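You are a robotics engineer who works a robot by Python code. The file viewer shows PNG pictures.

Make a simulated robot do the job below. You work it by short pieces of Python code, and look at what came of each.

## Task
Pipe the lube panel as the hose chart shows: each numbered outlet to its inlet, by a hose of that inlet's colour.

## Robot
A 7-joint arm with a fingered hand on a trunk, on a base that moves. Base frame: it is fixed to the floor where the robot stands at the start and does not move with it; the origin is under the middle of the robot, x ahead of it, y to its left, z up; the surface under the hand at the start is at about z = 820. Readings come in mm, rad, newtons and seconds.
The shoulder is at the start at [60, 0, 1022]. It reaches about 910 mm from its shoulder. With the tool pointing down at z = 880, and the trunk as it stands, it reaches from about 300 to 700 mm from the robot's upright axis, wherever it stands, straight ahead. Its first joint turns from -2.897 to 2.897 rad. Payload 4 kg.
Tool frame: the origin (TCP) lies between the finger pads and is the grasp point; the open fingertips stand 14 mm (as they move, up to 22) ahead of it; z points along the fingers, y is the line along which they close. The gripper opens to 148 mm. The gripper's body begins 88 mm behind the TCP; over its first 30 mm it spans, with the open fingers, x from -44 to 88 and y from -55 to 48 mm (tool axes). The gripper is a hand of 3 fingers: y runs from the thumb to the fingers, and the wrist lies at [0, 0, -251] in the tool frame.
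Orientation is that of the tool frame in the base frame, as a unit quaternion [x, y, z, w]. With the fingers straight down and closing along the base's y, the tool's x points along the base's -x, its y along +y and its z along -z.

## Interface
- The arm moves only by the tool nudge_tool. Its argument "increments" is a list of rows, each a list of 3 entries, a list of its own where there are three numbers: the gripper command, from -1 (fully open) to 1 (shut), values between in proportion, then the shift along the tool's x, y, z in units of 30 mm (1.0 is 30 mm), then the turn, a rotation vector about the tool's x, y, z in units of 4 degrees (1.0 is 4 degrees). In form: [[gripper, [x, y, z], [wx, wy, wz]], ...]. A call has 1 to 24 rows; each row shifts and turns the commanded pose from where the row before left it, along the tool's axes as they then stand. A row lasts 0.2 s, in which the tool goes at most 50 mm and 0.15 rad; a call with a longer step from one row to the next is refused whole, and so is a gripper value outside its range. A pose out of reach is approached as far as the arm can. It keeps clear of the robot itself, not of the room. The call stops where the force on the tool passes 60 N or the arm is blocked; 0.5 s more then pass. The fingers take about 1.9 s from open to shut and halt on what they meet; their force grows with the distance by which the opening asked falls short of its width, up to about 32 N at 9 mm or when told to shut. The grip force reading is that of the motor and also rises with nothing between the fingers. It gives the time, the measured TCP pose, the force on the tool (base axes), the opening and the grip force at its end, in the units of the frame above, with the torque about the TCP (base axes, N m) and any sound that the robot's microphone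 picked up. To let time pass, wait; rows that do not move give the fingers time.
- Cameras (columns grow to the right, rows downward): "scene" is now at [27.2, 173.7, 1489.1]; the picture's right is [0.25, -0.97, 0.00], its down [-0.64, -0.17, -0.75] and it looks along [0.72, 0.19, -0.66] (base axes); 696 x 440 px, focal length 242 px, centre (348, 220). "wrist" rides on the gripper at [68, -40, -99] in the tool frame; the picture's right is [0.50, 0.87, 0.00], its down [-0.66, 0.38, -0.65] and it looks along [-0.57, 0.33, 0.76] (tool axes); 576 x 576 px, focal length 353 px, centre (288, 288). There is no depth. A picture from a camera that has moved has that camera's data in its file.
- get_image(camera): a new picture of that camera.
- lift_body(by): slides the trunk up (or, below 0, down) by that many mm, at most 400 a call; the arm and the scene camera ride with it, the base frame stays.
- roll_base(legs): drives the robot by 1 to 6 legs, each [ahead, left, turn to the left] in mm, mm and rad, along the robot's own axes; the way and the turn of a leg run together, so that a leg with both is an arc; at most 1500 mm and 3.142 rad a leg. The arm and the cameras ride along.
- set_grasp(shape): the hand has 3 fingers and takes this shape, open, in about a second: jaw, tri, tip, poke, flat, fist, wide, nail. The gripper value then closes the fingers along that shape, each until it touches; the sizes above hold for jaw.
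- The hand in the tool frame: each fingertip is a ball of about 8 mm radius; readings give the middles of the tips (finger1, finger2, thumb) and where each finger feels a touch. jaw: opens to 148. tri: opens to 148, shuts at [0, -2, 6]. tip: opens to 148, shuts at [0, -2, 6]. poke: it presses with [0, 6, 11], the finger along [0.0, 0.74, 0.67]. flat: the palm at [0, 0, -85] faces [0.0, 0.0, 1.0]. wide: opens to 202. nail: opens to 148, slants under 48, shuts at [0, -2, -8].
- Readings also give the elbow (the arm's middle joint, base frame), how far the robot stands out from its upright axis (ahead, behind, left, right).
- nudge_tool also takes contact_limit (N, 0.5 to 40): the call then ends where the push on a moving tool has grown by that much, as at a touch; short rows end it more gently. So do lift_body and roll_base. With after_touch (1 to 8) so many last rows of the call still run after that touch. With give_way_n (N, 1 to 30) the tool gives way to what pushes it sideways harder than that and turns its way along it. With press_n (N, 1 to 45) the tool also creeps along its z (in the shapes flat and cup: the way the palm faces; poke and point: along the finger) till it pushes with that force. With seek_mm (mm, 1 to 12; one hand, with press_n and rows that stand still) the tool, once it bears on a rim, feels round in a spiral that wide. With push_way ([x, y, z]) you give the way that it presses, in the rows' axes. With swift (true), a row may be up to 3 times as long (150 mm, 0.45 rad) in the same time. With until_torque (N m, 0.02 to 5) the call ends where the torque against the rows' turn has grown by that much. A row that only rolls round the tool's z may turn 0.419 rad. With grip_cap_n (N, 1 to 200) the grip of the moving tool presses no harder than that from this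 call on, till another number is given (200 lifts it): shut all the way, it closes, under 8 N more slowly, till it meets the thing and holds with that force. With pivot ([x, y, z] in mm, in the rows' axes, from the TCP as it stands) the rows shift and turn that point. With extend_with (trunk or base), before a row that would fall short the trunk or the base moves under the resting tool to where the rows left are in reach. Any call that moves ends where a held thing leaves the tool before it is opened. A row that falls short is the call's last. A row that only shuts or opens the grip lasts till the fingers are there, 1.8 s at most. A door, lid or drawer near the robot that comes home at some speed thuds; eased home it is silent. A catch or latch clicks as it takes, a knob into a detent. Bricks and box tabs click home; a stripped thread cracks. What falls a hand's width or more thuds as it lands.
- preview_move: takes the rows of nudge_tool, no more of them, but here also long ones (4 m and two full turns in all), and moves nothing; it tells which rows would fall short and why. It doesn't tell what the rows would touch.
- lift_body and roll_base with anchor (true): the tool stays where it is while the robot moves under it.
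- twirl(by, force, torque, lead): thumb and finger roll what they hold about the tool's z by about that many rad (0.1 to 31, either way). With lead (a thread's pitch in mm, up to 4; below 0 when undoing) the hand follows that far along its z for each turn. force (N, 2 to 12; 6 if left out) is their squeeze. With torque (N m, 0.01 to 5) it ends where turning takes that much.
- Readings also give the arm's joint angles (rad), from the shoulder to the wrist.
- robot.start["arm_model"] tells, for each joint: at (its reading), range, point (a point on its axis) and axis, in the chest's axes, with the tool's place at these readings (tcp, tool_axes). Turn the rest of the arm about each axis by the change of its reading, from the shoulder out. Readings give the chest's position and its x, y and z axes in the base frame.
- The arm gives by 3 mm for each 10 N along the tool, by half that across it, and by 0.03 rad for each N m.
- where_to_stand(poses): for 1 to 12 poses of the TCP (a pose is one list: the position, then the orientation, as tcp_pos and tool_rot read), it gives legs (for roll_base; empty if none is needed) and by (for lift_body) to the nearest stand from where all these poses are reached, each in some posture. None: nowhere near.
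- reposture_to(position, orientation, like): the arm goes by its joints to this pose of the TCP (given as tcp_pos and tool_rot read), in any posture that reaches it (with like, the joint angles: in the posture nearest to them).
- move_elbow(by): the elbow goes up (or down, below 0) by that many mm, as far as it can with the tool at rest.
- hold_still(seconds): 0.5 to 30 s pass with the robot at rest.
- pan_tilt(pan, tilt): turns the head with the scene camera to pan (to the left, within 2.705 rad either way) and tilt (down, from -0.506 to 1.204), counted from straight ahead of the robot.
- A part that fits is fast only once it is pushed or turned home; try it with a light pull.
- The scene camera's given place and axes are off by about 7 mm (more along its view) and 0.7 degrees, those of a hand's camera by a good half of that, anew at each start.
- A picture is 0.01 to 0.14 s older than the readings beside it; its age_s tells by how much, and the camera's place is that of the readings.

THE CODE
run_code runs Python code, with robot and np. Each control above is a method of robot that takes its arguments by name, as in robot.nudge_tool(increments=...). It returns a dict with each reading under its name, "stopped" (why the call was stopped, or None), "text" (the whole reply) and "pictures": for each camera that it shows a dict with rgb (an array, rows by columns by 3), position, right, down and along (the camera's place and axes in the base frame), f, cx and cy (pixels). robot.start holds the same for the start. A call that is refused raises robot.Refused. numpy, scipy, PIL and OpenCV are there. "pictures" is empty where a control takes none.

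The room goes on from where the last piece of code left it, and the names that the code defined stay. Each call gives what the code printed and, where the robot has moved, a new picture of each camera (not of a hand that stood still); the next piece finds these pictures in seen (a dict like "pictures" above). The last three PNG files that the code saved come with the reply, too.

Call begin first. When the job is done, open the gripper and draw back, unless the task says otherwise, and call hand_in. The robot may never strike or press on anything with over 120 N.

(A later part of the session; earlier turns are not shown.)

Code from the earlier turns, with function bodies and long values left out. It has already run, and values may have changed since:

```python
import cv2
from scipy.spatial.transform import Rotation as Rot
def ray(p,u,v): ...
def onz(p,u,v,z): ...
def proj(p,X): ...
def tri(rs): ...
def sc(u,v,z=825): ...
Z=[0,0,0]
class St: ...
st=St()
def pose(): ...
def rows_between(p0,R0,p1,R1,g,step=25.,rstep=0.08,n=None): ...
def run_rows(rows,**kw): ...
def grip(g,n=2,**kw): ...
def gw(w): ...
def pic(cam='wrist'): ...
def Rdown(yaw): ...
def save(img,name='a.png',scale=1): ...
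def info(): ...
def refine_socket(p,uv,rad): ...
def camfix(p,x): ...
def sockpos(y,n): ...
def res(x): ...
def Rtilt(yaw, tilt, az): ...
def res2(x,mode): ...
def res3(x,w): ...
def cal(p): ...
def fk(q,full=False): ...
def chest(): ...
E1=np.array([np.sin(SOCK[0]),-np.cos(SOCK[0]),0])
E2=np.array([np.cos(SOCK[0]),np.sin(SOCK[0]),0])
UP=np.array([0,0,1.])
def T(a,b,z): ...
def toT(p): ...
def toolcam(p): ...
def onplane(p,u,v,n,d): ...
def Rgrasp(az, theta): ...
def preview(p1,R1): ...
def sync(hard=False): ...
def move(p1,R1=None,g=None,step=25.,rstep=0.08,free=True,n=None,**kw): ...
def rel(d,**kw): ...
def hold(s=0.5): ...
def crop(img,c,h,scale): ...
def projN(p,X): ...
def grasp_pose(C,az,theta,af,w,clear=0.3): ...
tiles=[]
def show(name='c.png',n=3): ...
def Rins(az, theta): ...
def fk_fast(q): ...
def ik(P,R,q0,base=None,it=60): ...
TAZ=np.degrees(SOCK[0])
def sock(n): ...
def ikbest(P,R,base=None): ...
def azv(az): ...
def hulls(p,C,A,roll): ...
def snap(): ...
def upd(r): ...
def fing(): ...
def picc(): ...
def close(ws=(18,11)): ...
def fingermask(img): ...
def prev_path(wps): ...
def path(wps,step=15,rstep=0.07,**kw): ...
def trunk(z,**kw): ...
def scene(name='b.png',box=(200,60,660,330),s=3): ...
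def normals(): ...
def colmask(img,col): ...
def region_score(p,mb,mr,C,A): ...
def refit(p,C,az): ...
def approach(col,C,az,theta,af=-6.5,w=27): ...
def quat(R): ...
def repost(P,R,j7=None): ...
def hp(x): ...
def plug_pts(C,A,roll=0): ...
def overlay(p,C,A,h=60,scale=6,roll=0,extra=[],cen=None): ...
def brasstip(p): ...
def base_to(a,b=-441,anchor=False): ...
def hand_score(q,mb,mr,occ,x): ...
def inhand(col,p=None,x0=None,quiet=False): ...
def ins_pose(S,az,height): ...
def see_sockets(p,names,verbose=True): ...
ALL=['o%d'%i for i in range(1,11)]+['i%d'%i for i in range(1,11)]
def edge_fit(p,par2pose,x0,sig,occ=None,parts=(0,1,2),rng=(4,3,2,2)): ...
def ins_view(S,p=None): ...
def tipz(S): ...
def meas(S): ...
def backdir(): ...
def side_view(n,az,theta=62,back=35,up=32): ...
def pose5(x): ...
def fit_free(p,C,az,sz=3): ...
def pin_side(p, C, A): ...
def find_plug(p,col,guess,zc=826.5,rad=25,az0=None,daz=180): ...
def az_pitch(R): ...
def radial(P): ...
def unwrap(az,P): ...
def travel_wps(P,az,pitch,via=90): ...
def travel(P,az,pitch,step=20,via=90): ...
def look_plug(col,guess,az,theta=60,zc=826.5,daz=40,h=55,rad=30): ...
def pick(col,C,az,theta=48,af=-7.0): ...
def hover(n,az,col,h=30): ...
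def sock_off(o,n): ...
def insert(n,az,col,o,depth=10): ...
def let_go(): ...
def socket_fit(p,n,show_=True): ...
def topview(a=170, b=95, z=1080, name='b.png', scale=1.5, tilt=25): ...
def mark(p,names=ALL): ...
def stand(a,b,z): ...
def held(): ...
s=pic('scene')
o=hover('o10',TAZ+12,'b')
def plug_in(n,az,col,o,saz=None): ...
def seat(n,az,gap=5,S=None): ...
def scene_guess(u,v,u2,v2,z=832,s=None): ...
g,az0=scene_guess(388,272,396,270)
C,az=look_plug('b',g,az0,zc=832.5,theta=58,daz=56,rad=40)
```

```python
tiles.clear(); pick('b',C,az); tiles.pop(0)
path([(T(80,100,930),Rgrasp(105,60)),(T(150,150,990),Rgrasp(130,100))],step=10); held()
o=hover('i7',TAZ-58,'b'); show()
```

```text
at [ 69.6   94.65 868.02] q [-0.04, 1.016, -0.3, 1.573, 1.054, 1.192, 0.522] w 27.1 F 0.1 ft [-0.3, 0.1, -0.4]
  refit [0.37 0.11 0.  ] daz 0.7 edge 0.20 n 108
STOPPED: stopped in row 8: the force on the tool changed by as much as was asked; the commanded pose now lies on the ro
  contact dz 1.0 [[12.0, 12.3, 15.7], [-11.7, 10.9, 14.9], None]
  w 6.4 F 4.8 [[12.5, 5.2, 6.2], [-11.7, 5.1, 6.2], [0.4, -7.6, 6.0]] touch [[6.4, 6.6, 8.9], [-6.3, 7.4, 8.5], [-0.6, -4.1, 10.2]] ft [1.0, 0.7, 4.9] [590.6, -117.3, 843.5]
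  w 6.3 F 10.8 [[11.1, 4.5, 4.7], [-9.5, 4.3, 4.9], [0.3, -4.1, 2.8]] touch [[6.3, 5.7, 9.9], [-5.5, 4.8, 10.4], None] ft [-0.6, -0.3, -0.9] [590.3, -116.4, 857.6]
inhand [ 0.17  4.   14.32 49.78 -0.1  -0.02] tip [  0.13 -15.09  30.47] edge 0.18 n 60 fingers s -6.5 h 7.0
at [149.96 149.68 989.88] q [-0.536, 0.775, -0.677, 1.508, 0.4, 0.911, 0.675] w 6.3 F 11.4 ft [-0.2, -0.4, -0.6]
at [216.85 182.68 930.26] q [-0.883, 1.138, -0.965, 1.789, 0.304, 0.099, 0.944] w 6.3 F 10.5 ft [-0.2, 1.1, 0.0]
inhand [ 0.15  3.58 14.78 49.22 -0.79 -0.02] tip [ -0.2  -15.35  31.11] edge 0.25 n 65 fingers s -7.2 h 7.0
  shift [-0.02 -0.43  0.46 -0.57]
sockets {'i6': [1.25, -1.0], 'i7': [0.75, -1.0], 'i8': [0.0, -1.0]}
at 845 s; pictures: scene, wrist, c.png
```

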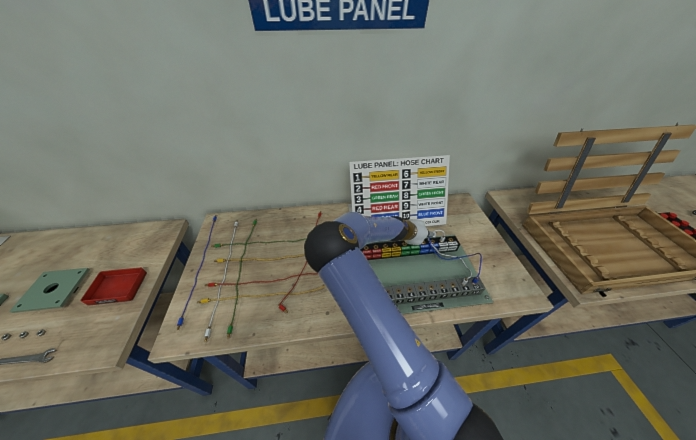

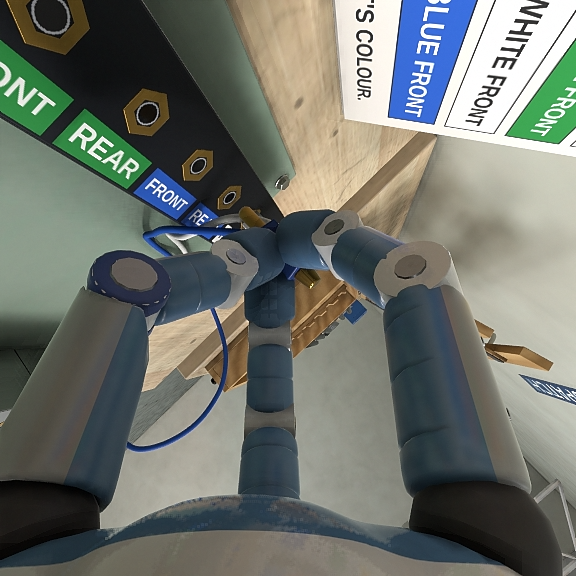

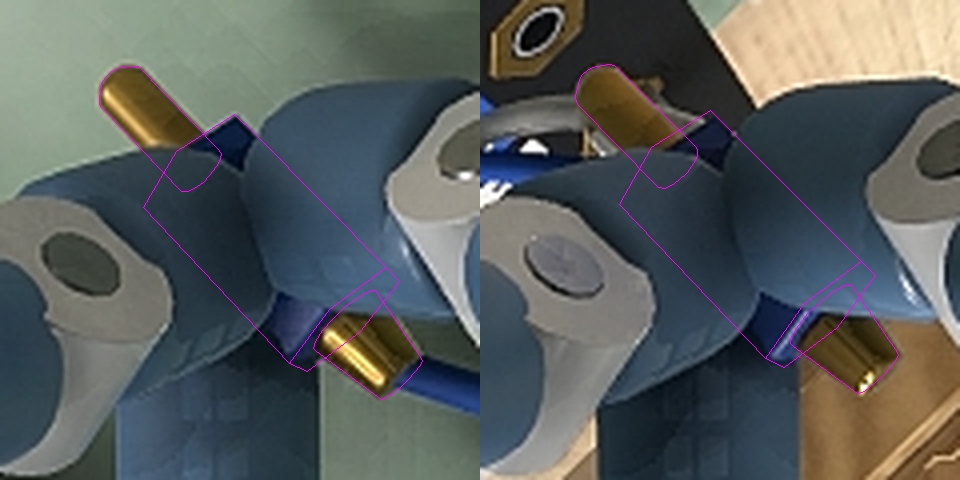

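```python
def sock_off(o,n):
    v=[x for k,x in o.items() if k[0]==n[0] and abs(int(k[1:])-int(n[1:]))<=2]
    if not v: return np.zeros(3)
    m=o[n] if n in o else np.median(v,0); return m[0]*E1+m[1]*E2
tiles.clear(); rel(UP*15,step=8); trunk(1060,anchor=True); held(); print(st.r['joint angles'],st.r['elbow'])
P,R=ins_pose(sock('i7'),TAZ-58,30); move(P,R,step=6); hold(); sync(); hold(); sync(); o=see_sockets(picc(),ALL)
plug_in('i7',TAZ-58,'b',o); tiles.pop(1); show(n=3)
```

```text
[-0.942, 0.925, -1.079, 1.798, 0.187, 0.251, 0.892] [303.1, 11.3, 1252.2]
sockets {'i6': [1.5, 0.75], 'i7': [1.25, 0.5], 'i8': [1.25, 0.5]}
inhand [ 0.22  3.76 14.15 51.18 -0.31  0.05] tip [  0.08 -15.72  29.82] edge 0.36 n 66 fingers s -6.4 h 6.9
   depth -0.5 [-0.16, 0.24, -0.3];   depth 1.6 [0.46, 0.86, 0.53];   depth 3.7 [-0.38, 1.37, 1.61];   depth 4.2 [-0.22, 0.8, 4.39];   depth 6.0 [0.02, 0.9, 2.62];   depth 8.2 [-0.05, 1.03, 4.25];   depth 8.4 [0.73, 0.64, 5.46];   depth 10.2 [-0.04, 1.28, 9.14];
  w 6.0 F 10.9 [[11.2, 4.9, 6.0], [-10.3, 4.8, 4.8], [-0.1, -1.8, 2.2]] touch [[5.9, 6.9, 10.2], [-5.7, 7.6, 10.4], None] ft [-0.6, 1.2, 8.1] [711.6, -235.8, 889.6]
at [229.41 190.48 943.95] q [0.014, 0.916, -0.154, 0.911, 0.129, 1.321, -0.414] w 27.6 F 0.0 ft [0.0, 0.9, 0.5]
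  >> heard: snap
  seat i7 42.6/3 41.3/5 40.6/6 40.0/9 38.6/10 38.4/12 35.5/9* 34.3/10 34.0/14 33.8/16 34.2/20 34.0/22 [-1.37, 0.05, 22.02] w 5.0 tips z 5.7
at 887 s; pictures: scene, wrist, c.png
```

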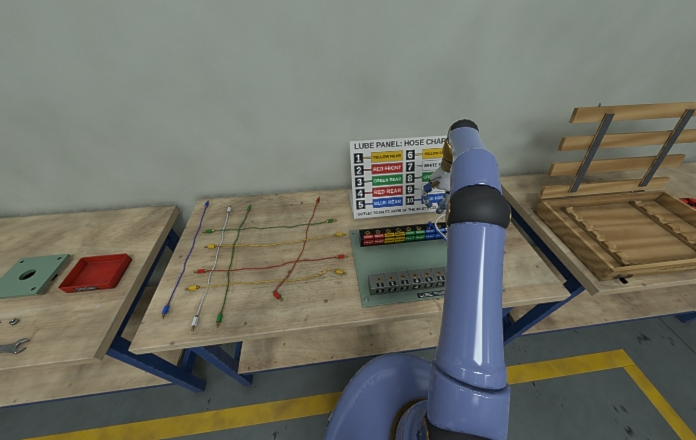

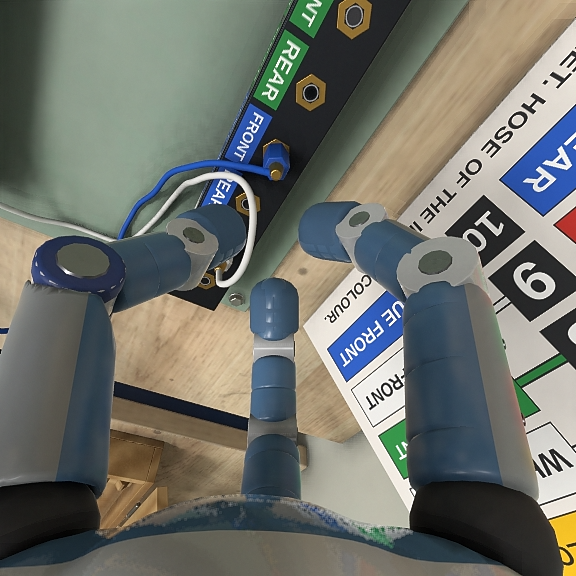

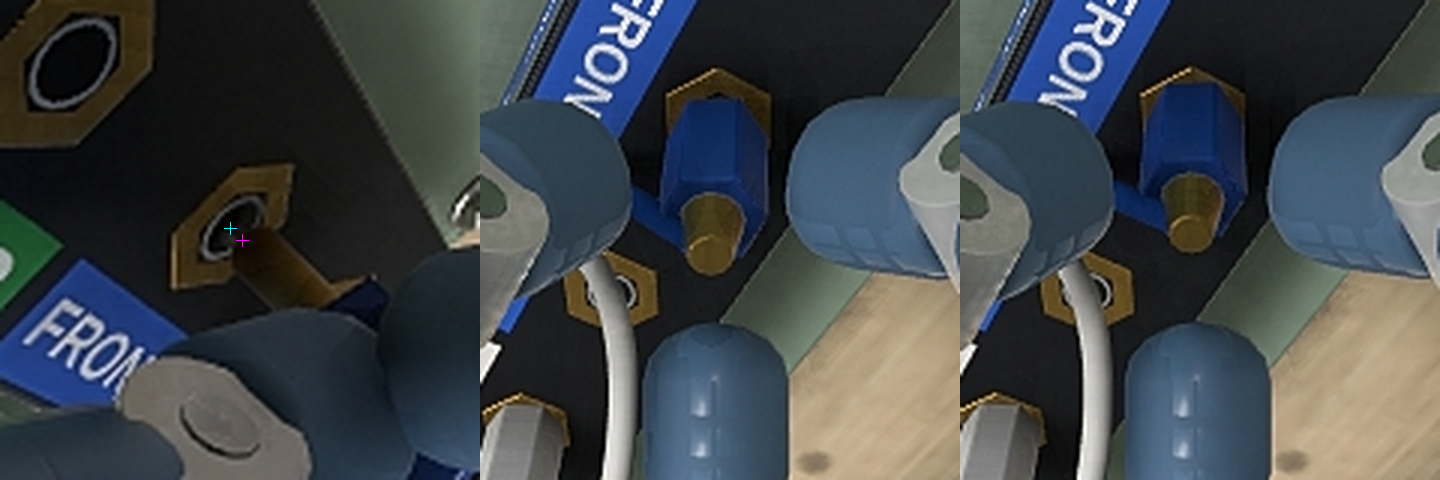

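```python
def base_to(a,b=-441,anchor=False,slow=False):
    x,y,h=st.r['robot x, y, heading']; tgt=T(a,b,0); d=Rot.from_euler('z',-h).apply(tgt-[x,y,0])
    kw={'anchor':True} if anchor else ({'contact_limit':20} if slow else {})
    upd(robot.roll_base(legs=[[float(d[0]),float(d[1]),float(-h)]],**kw)); hold(); sync(True)
    x,y,h=st.r['robot x, y, heading']; print('base',toT([x,y,0])[:2],h,'tcp',toT(st.cp),'q',st.r['joint angles'])
tiles.clear(); g,az0=scene_guess(165,311,171,295,z=826)
rel(UP*110,step=15); travel(T(-130,20,1080),195,80); trunk(1130)
base_to(-490)
C,az=look_plug('b',g,az0,theta=58,rad=40); show()
```

```text
guess [-647.47   -2.59  826.  ] 197.51782357797006
  >> out of reach, approached as far as the arm can: row 7 (row 7: the arm is stretched; short by 5.0 mm and 0.0 rad)
move err [ -0.72  -0.02 -18.15] 0.13
at [-130.37   20.33 1080.25] q [-0.665, 0.337, -0.093, 1.463, 0.077, 1.51, 0.297] w 23.1 F 0.1 ft [0.0, 0.4, -0.3]
base [-485.4  -436.26] -0.002 tcp [-619.27   19.45 1150.8 ] q [-0.646, 0.34, -0.066, 1.461, 0.072, 1.51, 0.304]
at [-647.67    5.16  880.4 ] q [-0.602, 0.955, 0.009, 1.395, 0.155, 1.335, 0.229] w 23.1 F 0.1 ft [0.0, -1.1, -0.4]
plug b T [-637.34    2.39  826.5 ] az 196.8 score 0.85 pin 1.00/0.00 edge 0.13 n 132
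at 904 s; pictures: scene, wrist, c.png
```

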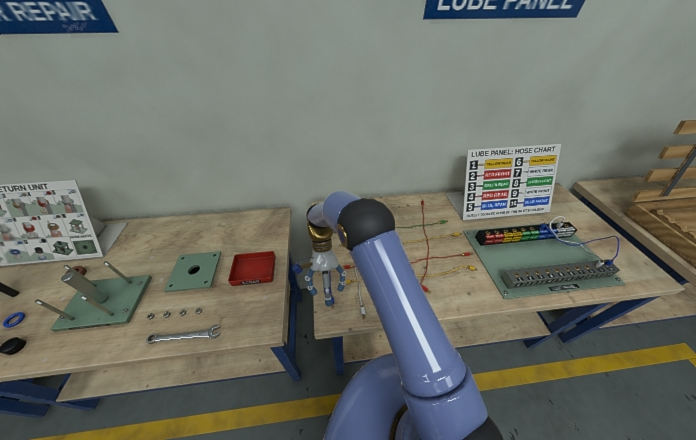

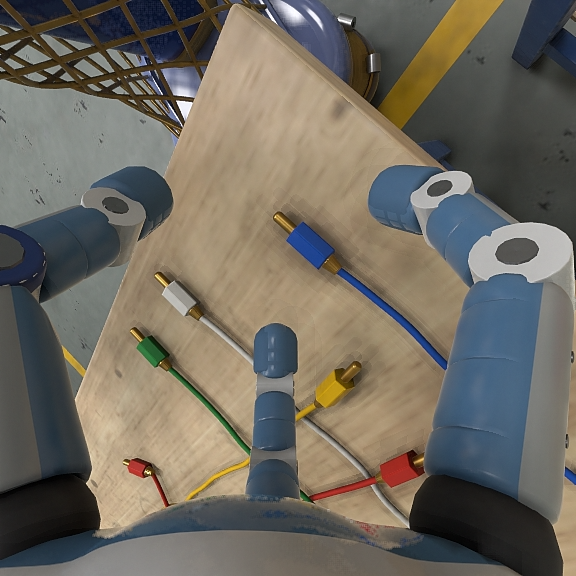

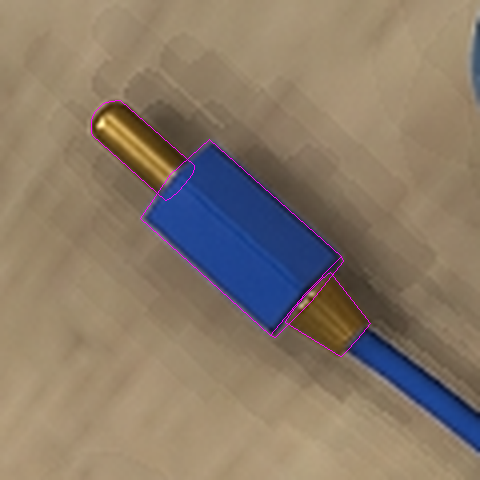

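```python
tiles.clear(); pick('b',C,az); tiles.pop(0)
path([(T(-645,40,950),Rgrasp(175,55)),(T(-665,130,1100),Rgrasp(120,48)),(T(-680,190,1270),Rgrasp(100,33)),(T(-675,180,1355),Rgrasp(100,30))],step=9); held(); hold(2); snap()
upd(robot.pan_tilt(pan=0.15,tilt=0.7)); show()
```

```text
at [-637.32    6.99  862.21] q [-0.555, 1.127, 0.019, 1.187, 0.168, 1.539, 0.206] w 26.4 F 0.0 ft [0.2, -0.2, -0.1]
  refit [0.2  0.06 0.  ] daz 0.4 edge 0.22 n 134
STOPPED: stopped in row 8: the force on the tool changed by as much as was asked; the commanded pose now lies on the ro
  contact dz 0.1 [None, [-11.5, 12.0, 13.6], None]
  w 9.6 F 4.9 [[13.5, 6.8, 5.1], [-12.1, 5.9, 4.8], [-0.6, -8.0, 4.9]] touch [[7.8, 8.8, 6.6], [-6.8, 8.0, 8.2], [-0.3, -2.6, 8.7]] ft [1.7, -0.1, 3.1] [313.4, 540.8, 837.9]
STOPPED: stopped in row 6: the held thing left the tool; the commanded pose is now the measured one
  w 6.4 F 7.9 [[11.8, 4.4, 5.0], [-10.2, 3.9, 4.6], [-0.1, -3.5, 2.7]] touch [[6.1, 6.6, 10.2], [-4.9, 4.8, 7.0], None] ft [0.3, 1.2, 0.1] [314.3, 540.6, 845.8]
inhand [ 0.07  4.8  15.9  51.2  -0.76  0.  ] tip [ -0.26 -14.68  31.56] edge 0.24 n 66 fingers s -6.5 h 9.1
at [-675.31  180.02 1354.96] q [-0.251, 0.658, 0.0, 0.689, 1.042, 1.618, 1.801] w 6.2 F 7.9 ft [-0.6, -0.2, -0.5]
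at 938 s; pictures: scene, wrist, c.png
```

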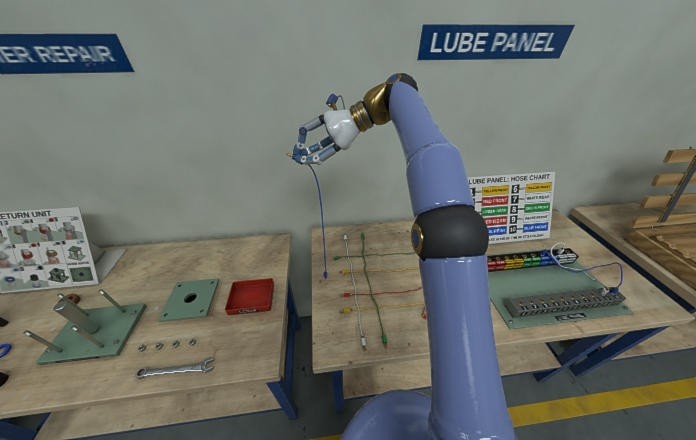

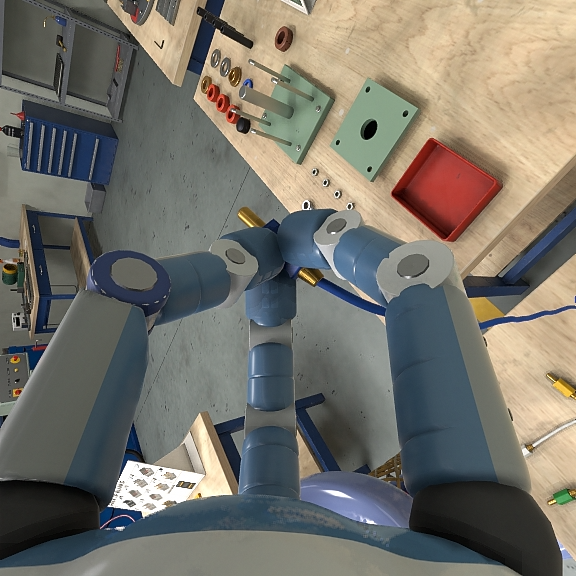

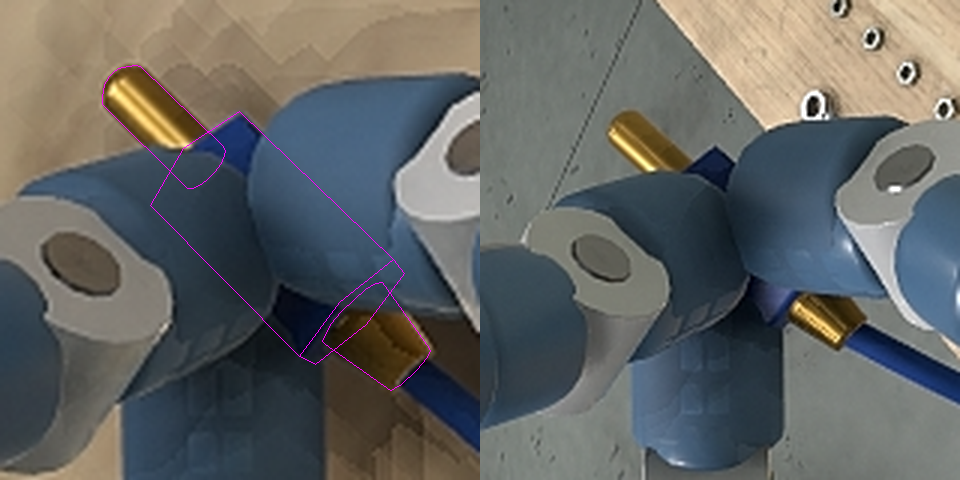

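```python
tiles.clear(); inhand('b',x0=st.hx); fing()
path([(T(-500,130,1355),Rgrasp(100,38))],step=7); held(); inhand('b',x0=st.hx); fing(); show()
```

```text
inhand [ 0.12  4.62 15.41 55.63 -0.85  0.  ] tip [ -0.25 -16.01  29.52] edge 0.05 n 63 fingers s -5.6 h 9.0
  w 6.2 F 7.6 [[11.8, 4.4, 5.0], [-10.2, 3.9, 4.6], [-0.1, -3.5, 2.7]] touch [[6.8, 5.3, 10.8], [-5.4, 3.5, 8.1], None] ft [0.9, -0.5, 0.1] [470.7, 624.4, 1354.8]
at [-499.85  129.96 1354.9 ] q [0.012, 0.599, -0.11, 0.703, 1.023, 1.941, 1.628] w 6.2 F 7.6 ft [-0.9, 1.1, -0.6]
inhand [ 0.15  4.62 15.45 56.27 -0.82 -0.12] tip [ -0.2  -16.17  29.33] edge 0.01 n 58 fingers s -5.5 h 9.1
  w 6.2 F 7.6 [[11.8, 4.4, 5.0], [-10.2, 3.9, 4.6], [-0.1, -3.5, 2.7]] touch [[6.7, 5.5, 10.8], [-5.0, 4.0, 7.8], None] ft [-0.9, 1.1, -0.6] [469.9, 440.1, 1354.5]
at 948 s; pictures: scene, wrist, c.png
```

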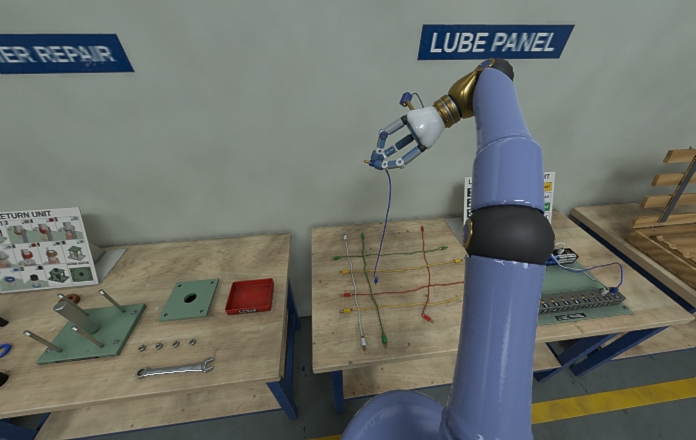

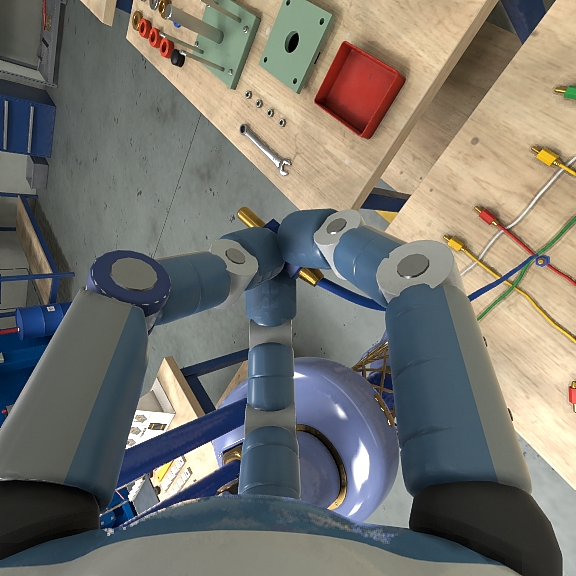

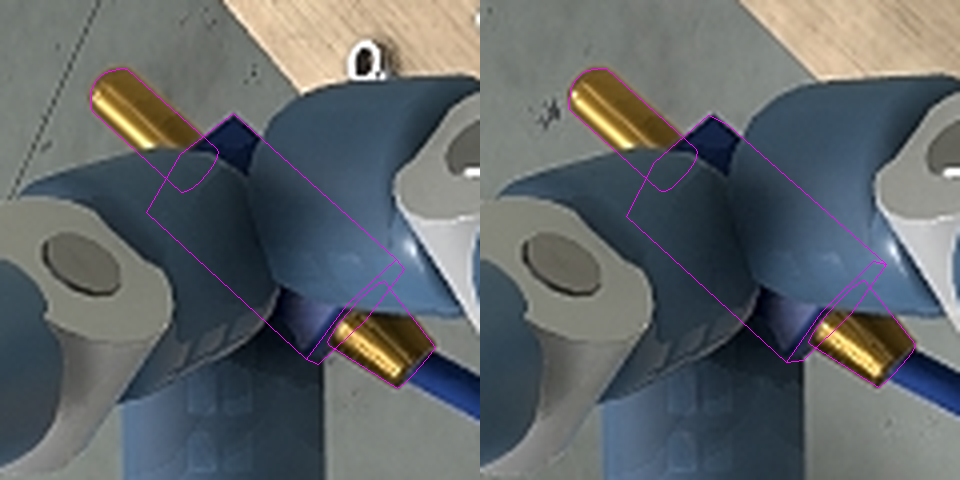

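```python
tiles.clear()
path([(T(-510,105,1355),Rgrasp(100,38))],step=7)
base_to(-20,slow=True); held(); hold(2); fing()
path([(T(-25,100,1350),Rgrasp(100,38)),(T(-20,100,1312),Rgrasp(100,40)),(T(20,98,1280),Rgrasp(105,44)),(T(110,90,1225),Rgrasp(118,56)),(T(220,80,1110),Rgrasp(155,82)),(T(230,40,1000),Rgrasp(200,110))],step=8); held()
inhand('b',x0=st.hx)
upd(robot.pan_tilt(pan=0.15,tilt=0.8))
trunk(1040,anchor=True)
P,R=ins_pose(sock('o5'),TAZ+25,30); print(ikbest(P,R)); P,R=ins_pose(sock('o5'),TAZ-25,30); print(ikbest(P,R)); show()
```

```text
at [-509.86  105.23 1355.14] q [-0.014, 0.466, -0.119, 0.92, 0.981, 1.887, 1.557] w 6.2 F 7.6 ft [-0.3, -0.2, -0.5]
base [ -22.04 -439.68] 0.003 tcp [ -45.86  100.3  1354.5 ] q [-0.014, 0.466, -0.12, 0.92, 0.981, 1.888, 1.557]
  w 6.2 F 7.5 [[11.8, 4.4, 5.0], [-10.2, 3.9, 4.6], [-0.1, -3.5, 2.7]] touch [[6.7, 6.1, 11.3], [-4.6, 4.1, 7.5], None] ft [-0.2, 0.0, -0.9] [563.1, -4.6, 1354.5]
at [ 230.15   40.19 1000.08] q [0.771, 0.417, 0.511, 1.944, 0.024, 0.552, -0.689] w 5.5 F 9.6 ft [0.5, -0.9, -1.3]
Traceback (most recent call last):
  File "code73", line 5, in <module>
    path([(T(-25,100,1350),Rgrasp(100,38)),(T(-20,100,1312),Rgrasp(100,40)),(T(20,98,1280),Rgrasp(105,44)),(T(110,90,1225),Rgrasp(118,56)),(T(220,80,1110),Rgrasp(155,82)),(T(230,40,1000),Rgrasp(200,110))],step=8); held()
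                                                                                                                                                                                                                      ~~~~^^
  File "code64", line 5, in held
    if t[0] is None or t[1] is None: raise RuntimeError('not held')
                                     ^^^^^^^^^^^^^^^^^^^^^^^^^^^^^^
RuntimeError: not held
at 982 s; pictures: scene, wrist
```

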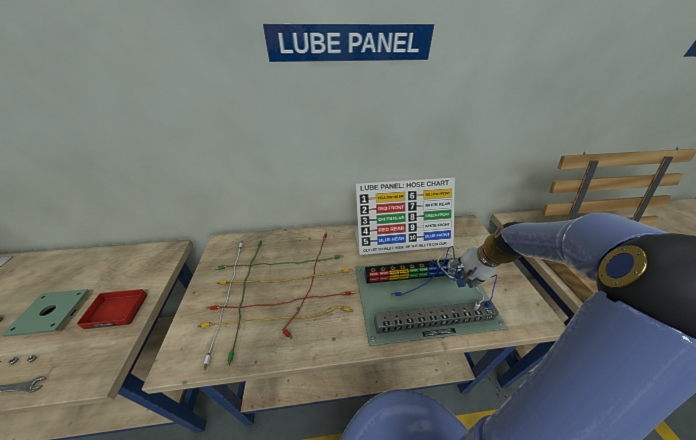

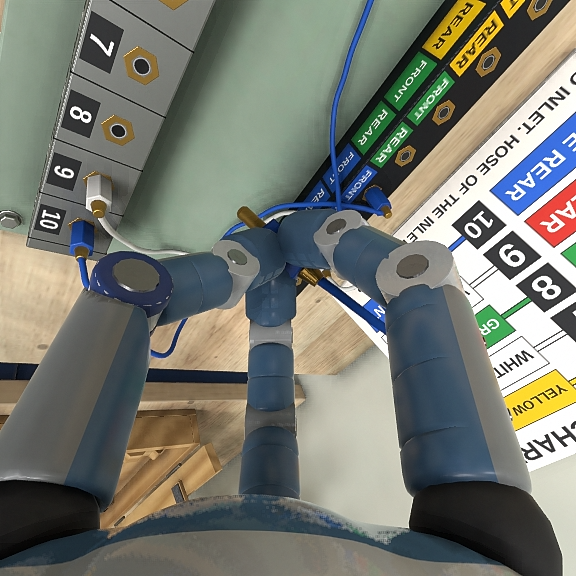

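```python
fing(); hold(); fing(); inhand('b',x0=st.hx)
for d in (25,-25,-40):
    P,R=ins_pose(sock('o5'),TAZ+d,30); print(d,ikbest(P,R),ikbest(P,R,stand(-22,-441,1040)))
show()
```

```text
w 5.5 F 9.6 [[11.6, 5.0, 5.7], [-10.2, 3.9, 4.6], [0.4, -2.9, 2.9]] touch [[7.1, 6.0, 11.2], None, None] ft [0.5, -0.9, -1.3] [580.1, -287.0, 1000.4]
  w 5.5 F 9.8 [[11.6, 5.0, 5.7], [-10.2, 3.9, 4.6], [0.4, -2.9, 2.9]] touch [[7.4, 6.1, 11.7], None, None] ft [0.4, -0.1, -0.2] [580.0, -287.0, 1000.4]
inhand [ 0.01  4.81 15.9  57.48  0.08 -0.05] tip [  0.04 -16.28  29.33] edge 0.25 n 66 fingers s -5.5 h 9.3
25 (array([ 0.53,  0.64, -0.17,  2.37, -1.45, -1.08,  0.18]), 0, 0.2) (array([ 0.69,  0.34, -0.  ,  2.39, -1.67, -0.99,  0.49]), 0, 0.18)
-25 (array([ 1.05,  0.93,  0.94,  2.57, -2.86,  1.32,  2.39]), 159.5, 0.0) (array([ 0.42,  0.04,  0.36,  2.57, -2.86,  0.72,  3.  ]), 212.8, 0.0)
-40 (array([ 0.64,  0.84,  0.85,  2.57, -2.5 ,  1.47,  2.71]), 88.9, 0.0) (array([ 0.  ,  0.14,  0.22,  2.57, -2.33,  0.81,  2.88]), 134.5, 0.0)
at 983 s; pictures: scene, wrist, c.png
```

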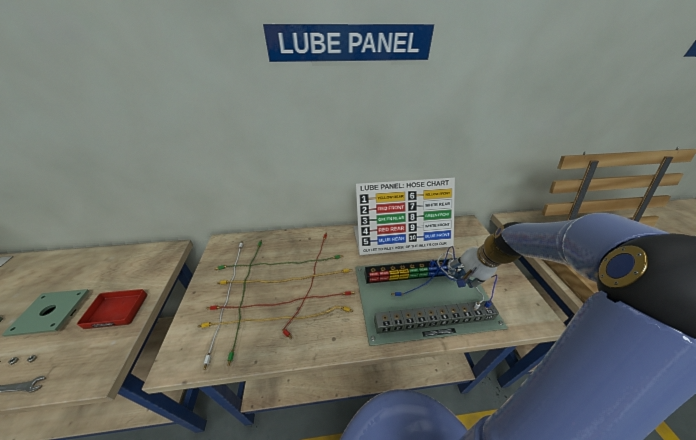

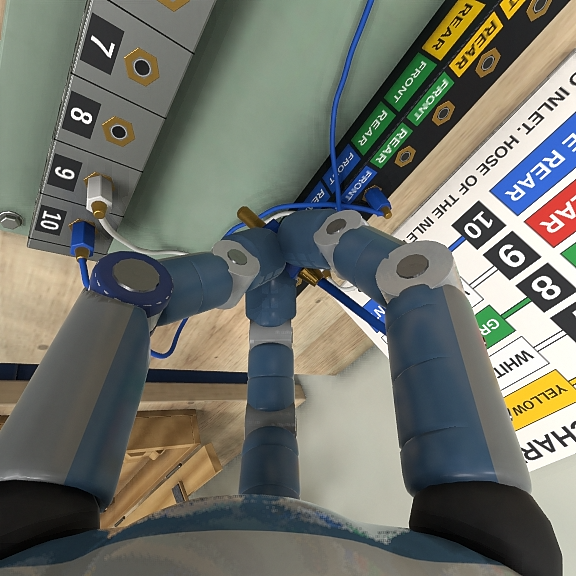

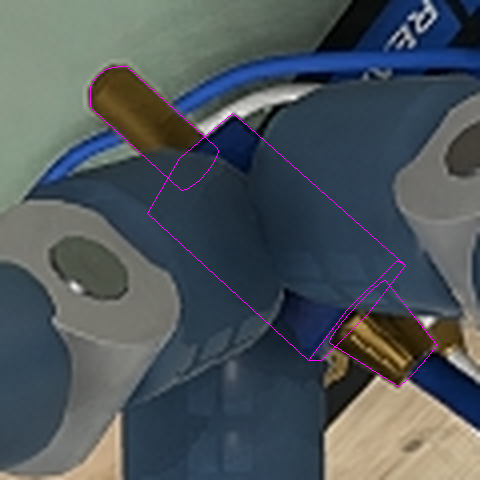

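```python
def held():
    t=st.r.get('touch') or [None]*3
    if all(x is None for x in t) or st.r['grip_width']<2: raise RuntimeError('not held')
tiles.clear()
P,R=ins_pose(sock('o5'),TAZ+10,30); print(ikbest(P,R,stand(-130,-520,1050)))
path([(T(170,10,975),Rgrasp(205,125))],step=8); held()
base_to(-130,-520,anchor=True); trunk(1050,anchor=True); held()
o=hover('o5',TAZ+10,'b'); fing(); show()
```

```text
(array([ 0.59,  0.51, -0.05,  2.12, -1.46, -0.87,  0.62]), 0, 0.45)
at [170.07  10.   975.06] q [1.3, 0.492, 1.028, 2.33, 0.274, 0.119, -1.126] w 5.8 F 10.0 ft [0.4, -0.2, -0.2]
base [-130.73 -523.6 ] -0.004 tcp [170.65  10.01 974.6 ] q [1.019, 0.682, 0.719, 1.843, 0.152, 0.37, -1.079]
at [154.62 -15.67 928.42] q [1.555, 0.991, 1.211, 2.11, 0.288, 0.098, -1.531] w 6.3 F 10.9 ft [-0.6, -0.3, 0.5]
inhand [ 0.44  4.19 15.31 58.77  1.76 -0.01] tip [  1.2  -17.18  28.26] edge 0.23 n 71 fingers s -5.5 h 8.5
  shift [ 0.43 -0.62 -0.59  1.29]
sockets {'o4': [-0.25, 1.5], 'o5': [-0.25, 1.5], 'o6': [0.0, 1.75]}
  w 6.3 F 11.6 [[11.6, 5.0, 5.7], [-10.2, 3.9, 4.6], [0.4, -2.9, 2.9]] touch [[6.7, 6.6, 10.8], None, None] ft [-0.2, 0.6, 0.0] [506.6, -228.1, 928.1]
at 995 s; pictures: scene, wrist, c.png
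```

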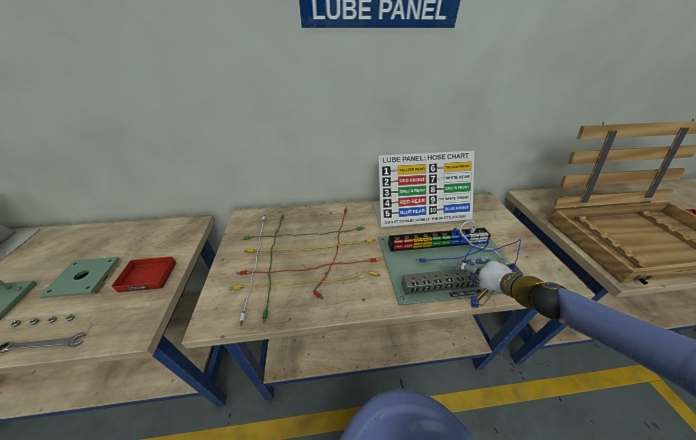

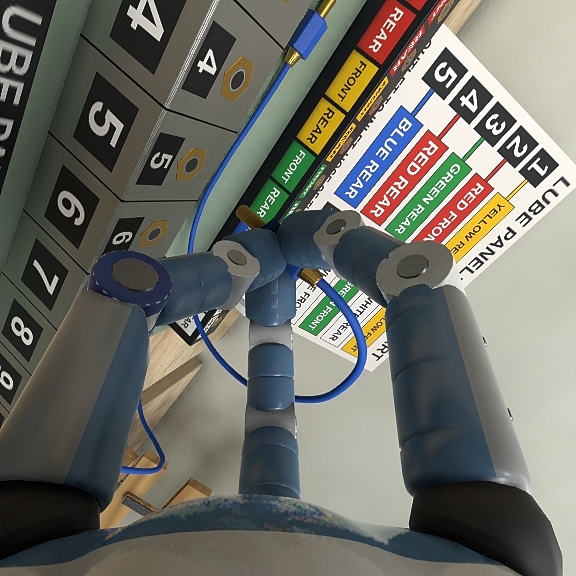

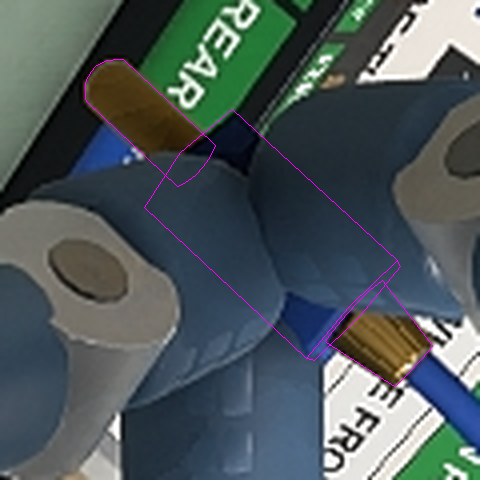

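```python
tiles.clear(); print(st.r['elbow']); st.hx=np.array([0.0,4.8,15.8,58,0,0.]); plug_in('o5',TAZ+10,'b',o); tiles.pop(1); show(n=3); print(st.r['joint angles'])
```

```text
[38.4, -378.8, 1224.1]
inhand [ 0.25  4.37 15.44 58.13  1.11 -0.  ] tip [  0.74 -16.85  28.64] edge 0.25 n 72 fingers s -5.5 h 8.7
   depth 0.8 [-0.3, 0.44, 0.12];   depth 1.6 [-0.72, -0.07, 0.72];   depth 3.6 [-0.99, -0.76, 1.19];   depth 4.8 [-1.65, -0.6, 2.79];   depth 6.8 [-2.08, -0.61, 4.39];   depth 7.8 [-1.84, -1.07, 3.05];   depth 10.0 [-1.97, -1.07, 4.69];   depth 10.3 [-2.3, -0.49, 6.57];
  w 5.9 F 11.4 [[10.6, 6.8, 5.5], [-9.2, 6.3, 5.0], [0.1, -0.7, 1.7]] touch [[6.8, 9.1, 11.1], [-4.7, 5.8, 8.3], None] ft [-2.2, -0.9, 7.5] [506.6, -228.9, 887.9]
at [152.27   1.72 944.11] q [0.389, 0.642, 0.223, 1.379, -0.143, 1.131, -0.417] w 26.7 F 0.1 ft [0.4, 0.2, -0.2]
  >> heard: snap
  seat o5 42.7/4 42.4/7 41.7/8 40.6/10 39.3/11 36.7/9* 36.0/11 35.4/12 35.3/17 34.9/19 35.0/24 [-1.64, 2.4, 23.58] w 6.1 tips z 4.7
[0.384, 0.609, 0.22, 1.321, -0.131, 1.223, -0.428]
at 1035 s; pictures: scene, wrist, c.png
```

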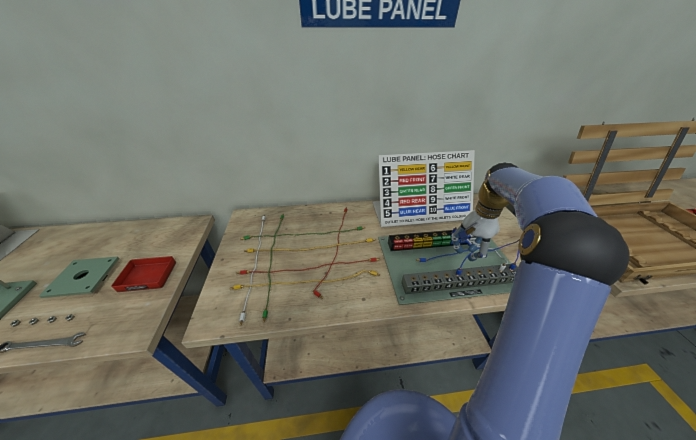

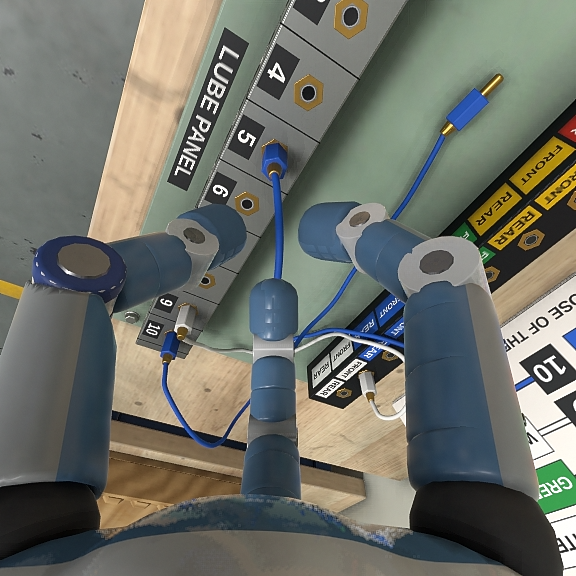

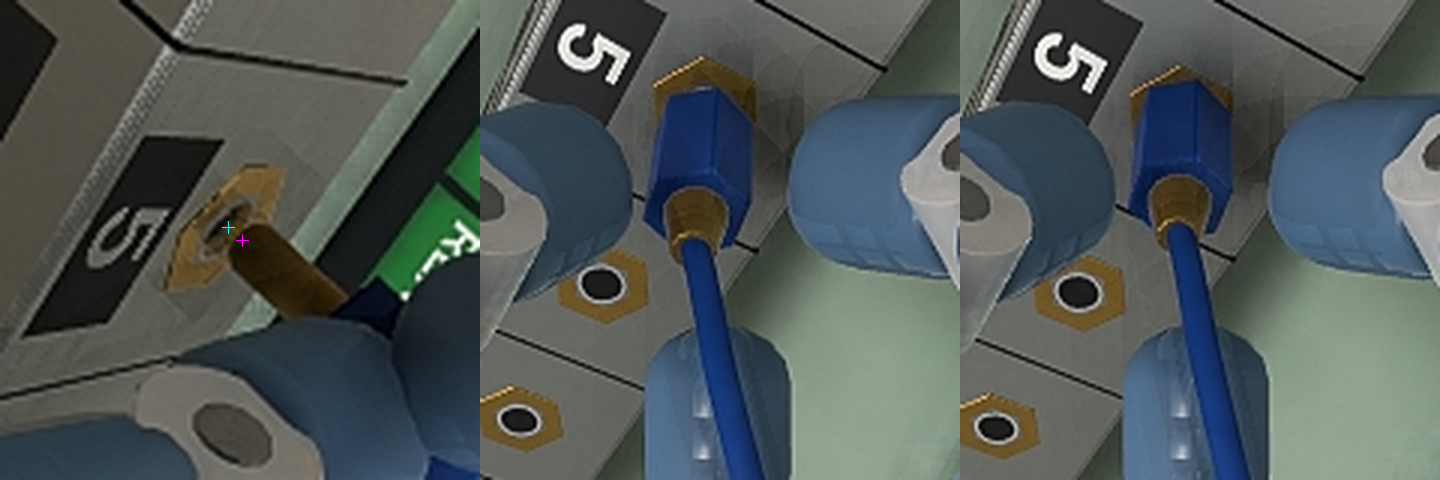

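```python
tiles.clear(); g,az0=scene_guess(468,110,449,130,z=832.5,s=seen['wrist'])
rel(UP*110,step=12); trunk(1100); base_to(0,-441,anchor=True); s=scene('b.png',box=(330,150,560,330),s=4)
C,az=look_plug('b',g,az0,zc=832.5,theta=58,daz=40,rad=30); show()
```

```text
guess [ 80.    93.44 832.5 ] 100.39654045616237
base [   4.29 -439.43] 0.004 tcp [ 151.86    1.44 1139.2 ] q [0.316, 0.143, 0.274, 1.656, -0.038, 1.346, -0.305]
at [  87.55   92.97 1019.92] q [0.166, 0.496, 0.152, 1.573, 0.295, 1.168, 1.239] w 23.1 F 0.0 ft [0.0, 0.6, -0.4]
at [ 87.97  93.09 887.3 ] q [0.319, 0.791, 0.244, 1.621, 0.436, 0.976, 0.97] w 23.1 F 0.1 ft [0.1, -0.6, -0.3]
plug b T [ 76.   101.47 832.5 ] az 98.7 score 0.82 pin 1.00/0.00 edge 0.19 n 140
at 1052 s; pictures: scene, wrist, b.png, c.png
```

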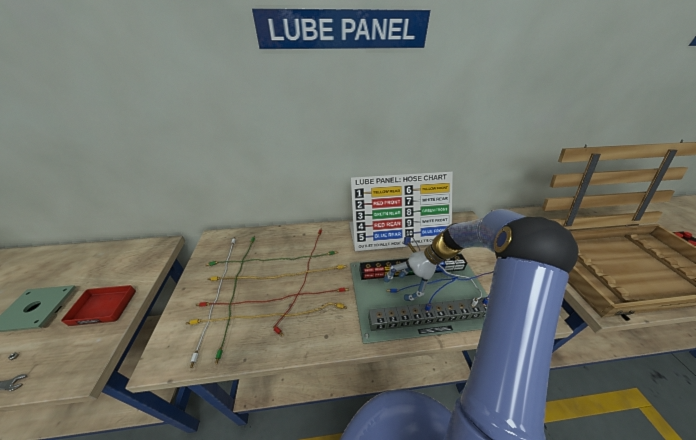

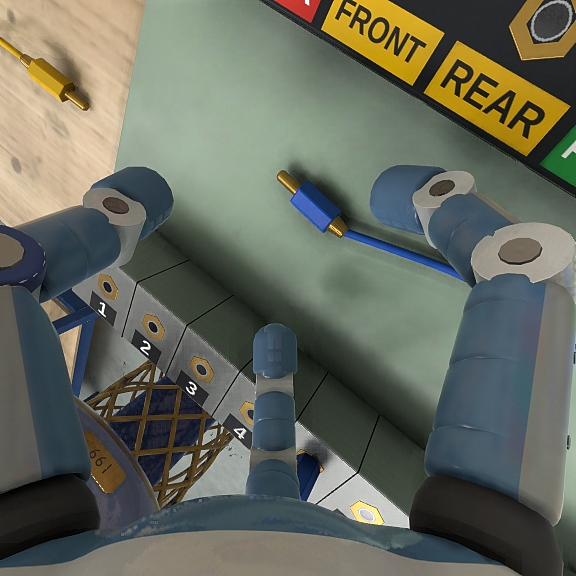

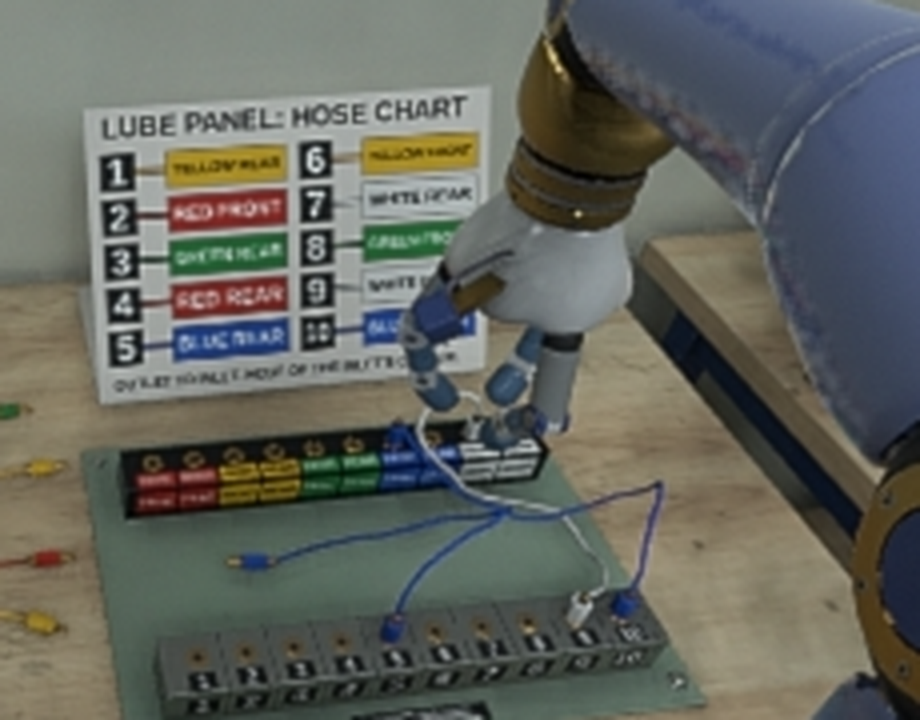

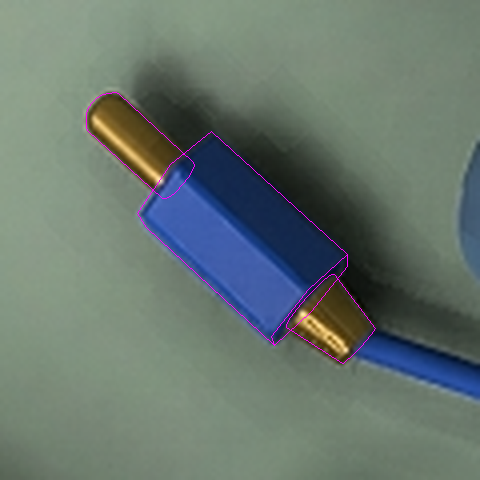

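```python
tiles.clear(); pick('b',C,az); tiles.pop(0)
path([(T(90,105,930),Rgrasp(105,60)),(T(160,140,1020),Rgrasp(140,95)),(T(245,165,1030),Rgrasp(185,125))],step=10); held()
P,R=ins_pose(sock('i8'),TAZ,95); path([(P,R)],step=8); hold(); sync(); inhand('b',x0=st.hx); pa=picc(); see_sockets(pa,ALL); show()
s=scene('b.png',box=(380,200,520,320),s=6)
```

```text
at [ 80.77 100.68 867.96] q [0.405, 0.913, 0.305, 1.567, 0.529, 1.016, 0.876] w 27.2 F 0.0 ft [-0.5, 0.8, -0.2]
  refit [ 0.25 -0.57  0.  ] daz 0.5 edge 0.24 n 117
STOPPED: stopped in row 7: the force on the tool changed by as much as was asked; the commanded pose now lies on the ro
  contact dz 1.1 [[10.8, 11.7, 13.9], [-11.7, 12.1, 15.0], None]
  w 6.9 F 5.1 [[11.6, 5.5, 5.2], [-12.0, 6.3, 6.5], [0.0, -7.5, 5.4]] touch [[6.2, 8.2, 7.6], [-5.8, 8.5, 8.1], [0.0, -4.4, 11.1]] ft [0.7, 0.0, 4.6] [597.2, -126.3, 843.1]
  w 6.5 F 10.9 [[10.7, 4.3, 4.9], [-10.0, 4.5, 5.1], [-0.1, -4.6, 3.9]] touch [[6.0, 5.8, 10.4], [-6.3, 4.5, 10.1], None] ft [0.5, -0.5, -0.3] [599.1, -126.3, 858.6]
inhand [-0.13  4.54 14.78 49.45 -0.93 -0.01] tip [ -0.53 -14.45  31.03] edge 0.18 n 62 fingers s -6.3 h 7.5
at [ 245.3   164.86 1029.68] q [0.565, 0.447, 0.466, 1.778, -0.077, 0.361, -0.218] w 6.5 F 11.0 ft [-0.2, 0.3, 0.0]
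at [265.94 176.   995.  ] q [1.011, 0.726, 0.902, 1.873, -0.105, 0.051, -0.618] w 6.4 F 11.5 ft [-0.3, 0.5, -1.2]
inhand [-0.02  4.55 14.83 50.26 -0.65  0.16] tip [ -0.3  -14.67  30.81] edge 0.21 n 65 fingers s -6.2 h 7.7
sockets {'i8': [1.25, -1.0], 'i10': [1.5, -1.0]}
at 1078 s; pictures: scene, wrist, c.png, b.png
```

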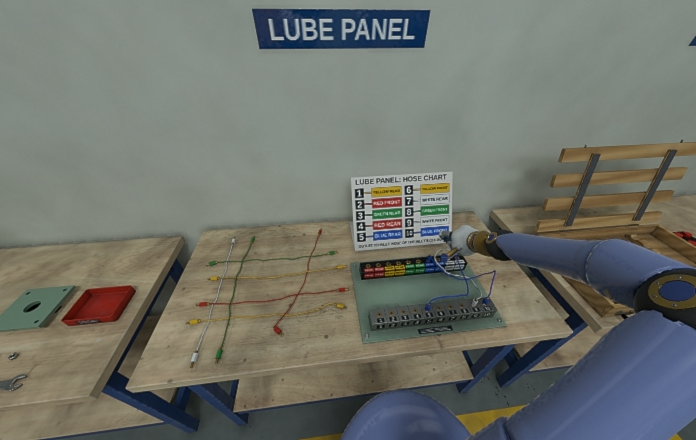

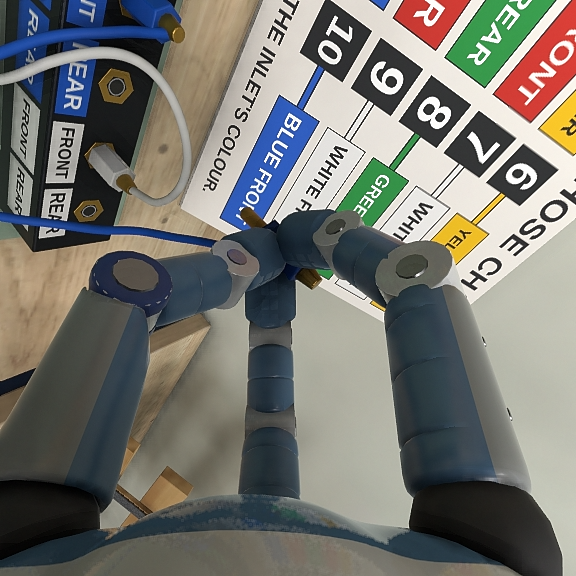

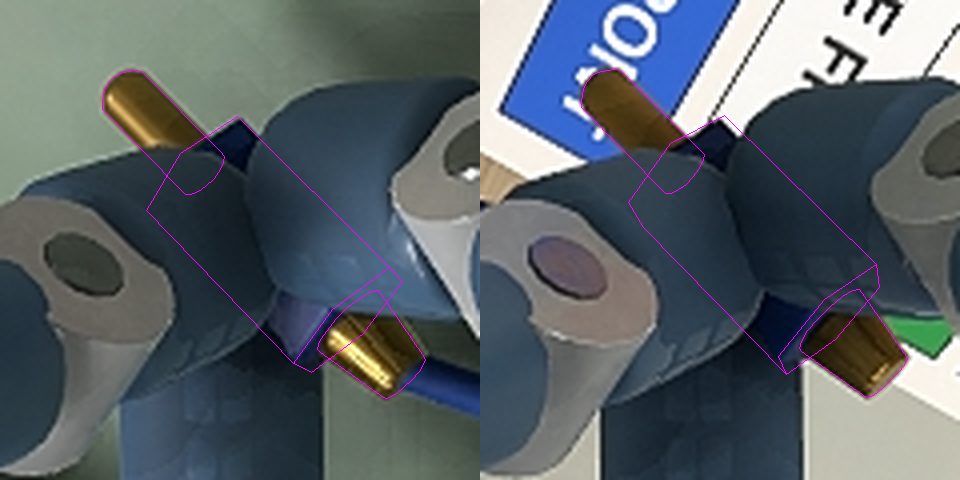

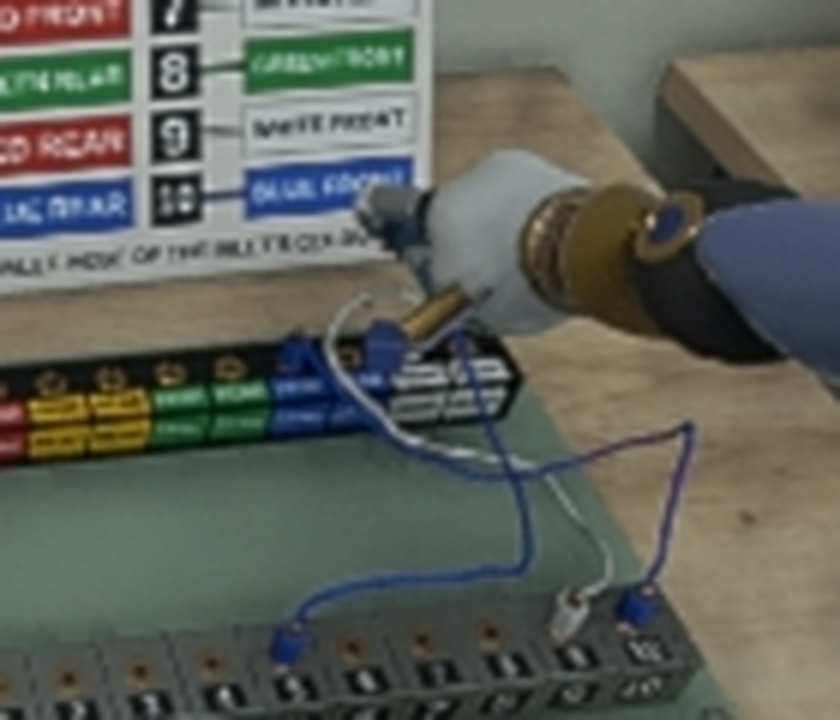

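```python
tiles.clear()
P,R=ins_pose(sock('i8')-E2*20+E1*2,TAZ,26); move(P,R,step=5,contact_limit=3); fing(); hold(); sync(); tiles.append(cv2.resize(pic()['rgb'],(480,480)))
P,R=ins_pose(sock('i8'),TAZ,18); move(P,R,step=3,contact_limit=3); fing(); hold(); sync(); inhand('b',x0=st.hx); o=see_sockets(picc(),ALL); show()
```

```text
w 6.4 F 11.2 [[10.7, 4.3, 4.9], [-10.0, 4.5, 5.1], [0.6, -3.8, 2.9]] touch [[6.1, 6.6, 9.9], [-5.5, 5.3, 10.1], None] ft [0.3, -0.2, 0.1] [701.1, -292.7, 926.2]
  w 6.4 F 10.7 [[10.7, 4.3, 4.9], [-10.0, 4.5, 5.1], [0.6, -3.8, 2.9]] touch [[6.0, 6.0, 9.8], [-5.5, 4.9, 9.5], None] ft [-0.5, -0.4, 0.0] [718.0, -285.4, 917.4]
inhand [ 0.14  4.8  14.46 52.23  0.29  0.  ] tip [  0.26 -14.96  29.77] edge 0.09 n 65 fingers s -5.5 h 7.7
sockets {'i8': [2.0, 1.5]}
at 1085 s; pictures: scene, wrist, c.png
```

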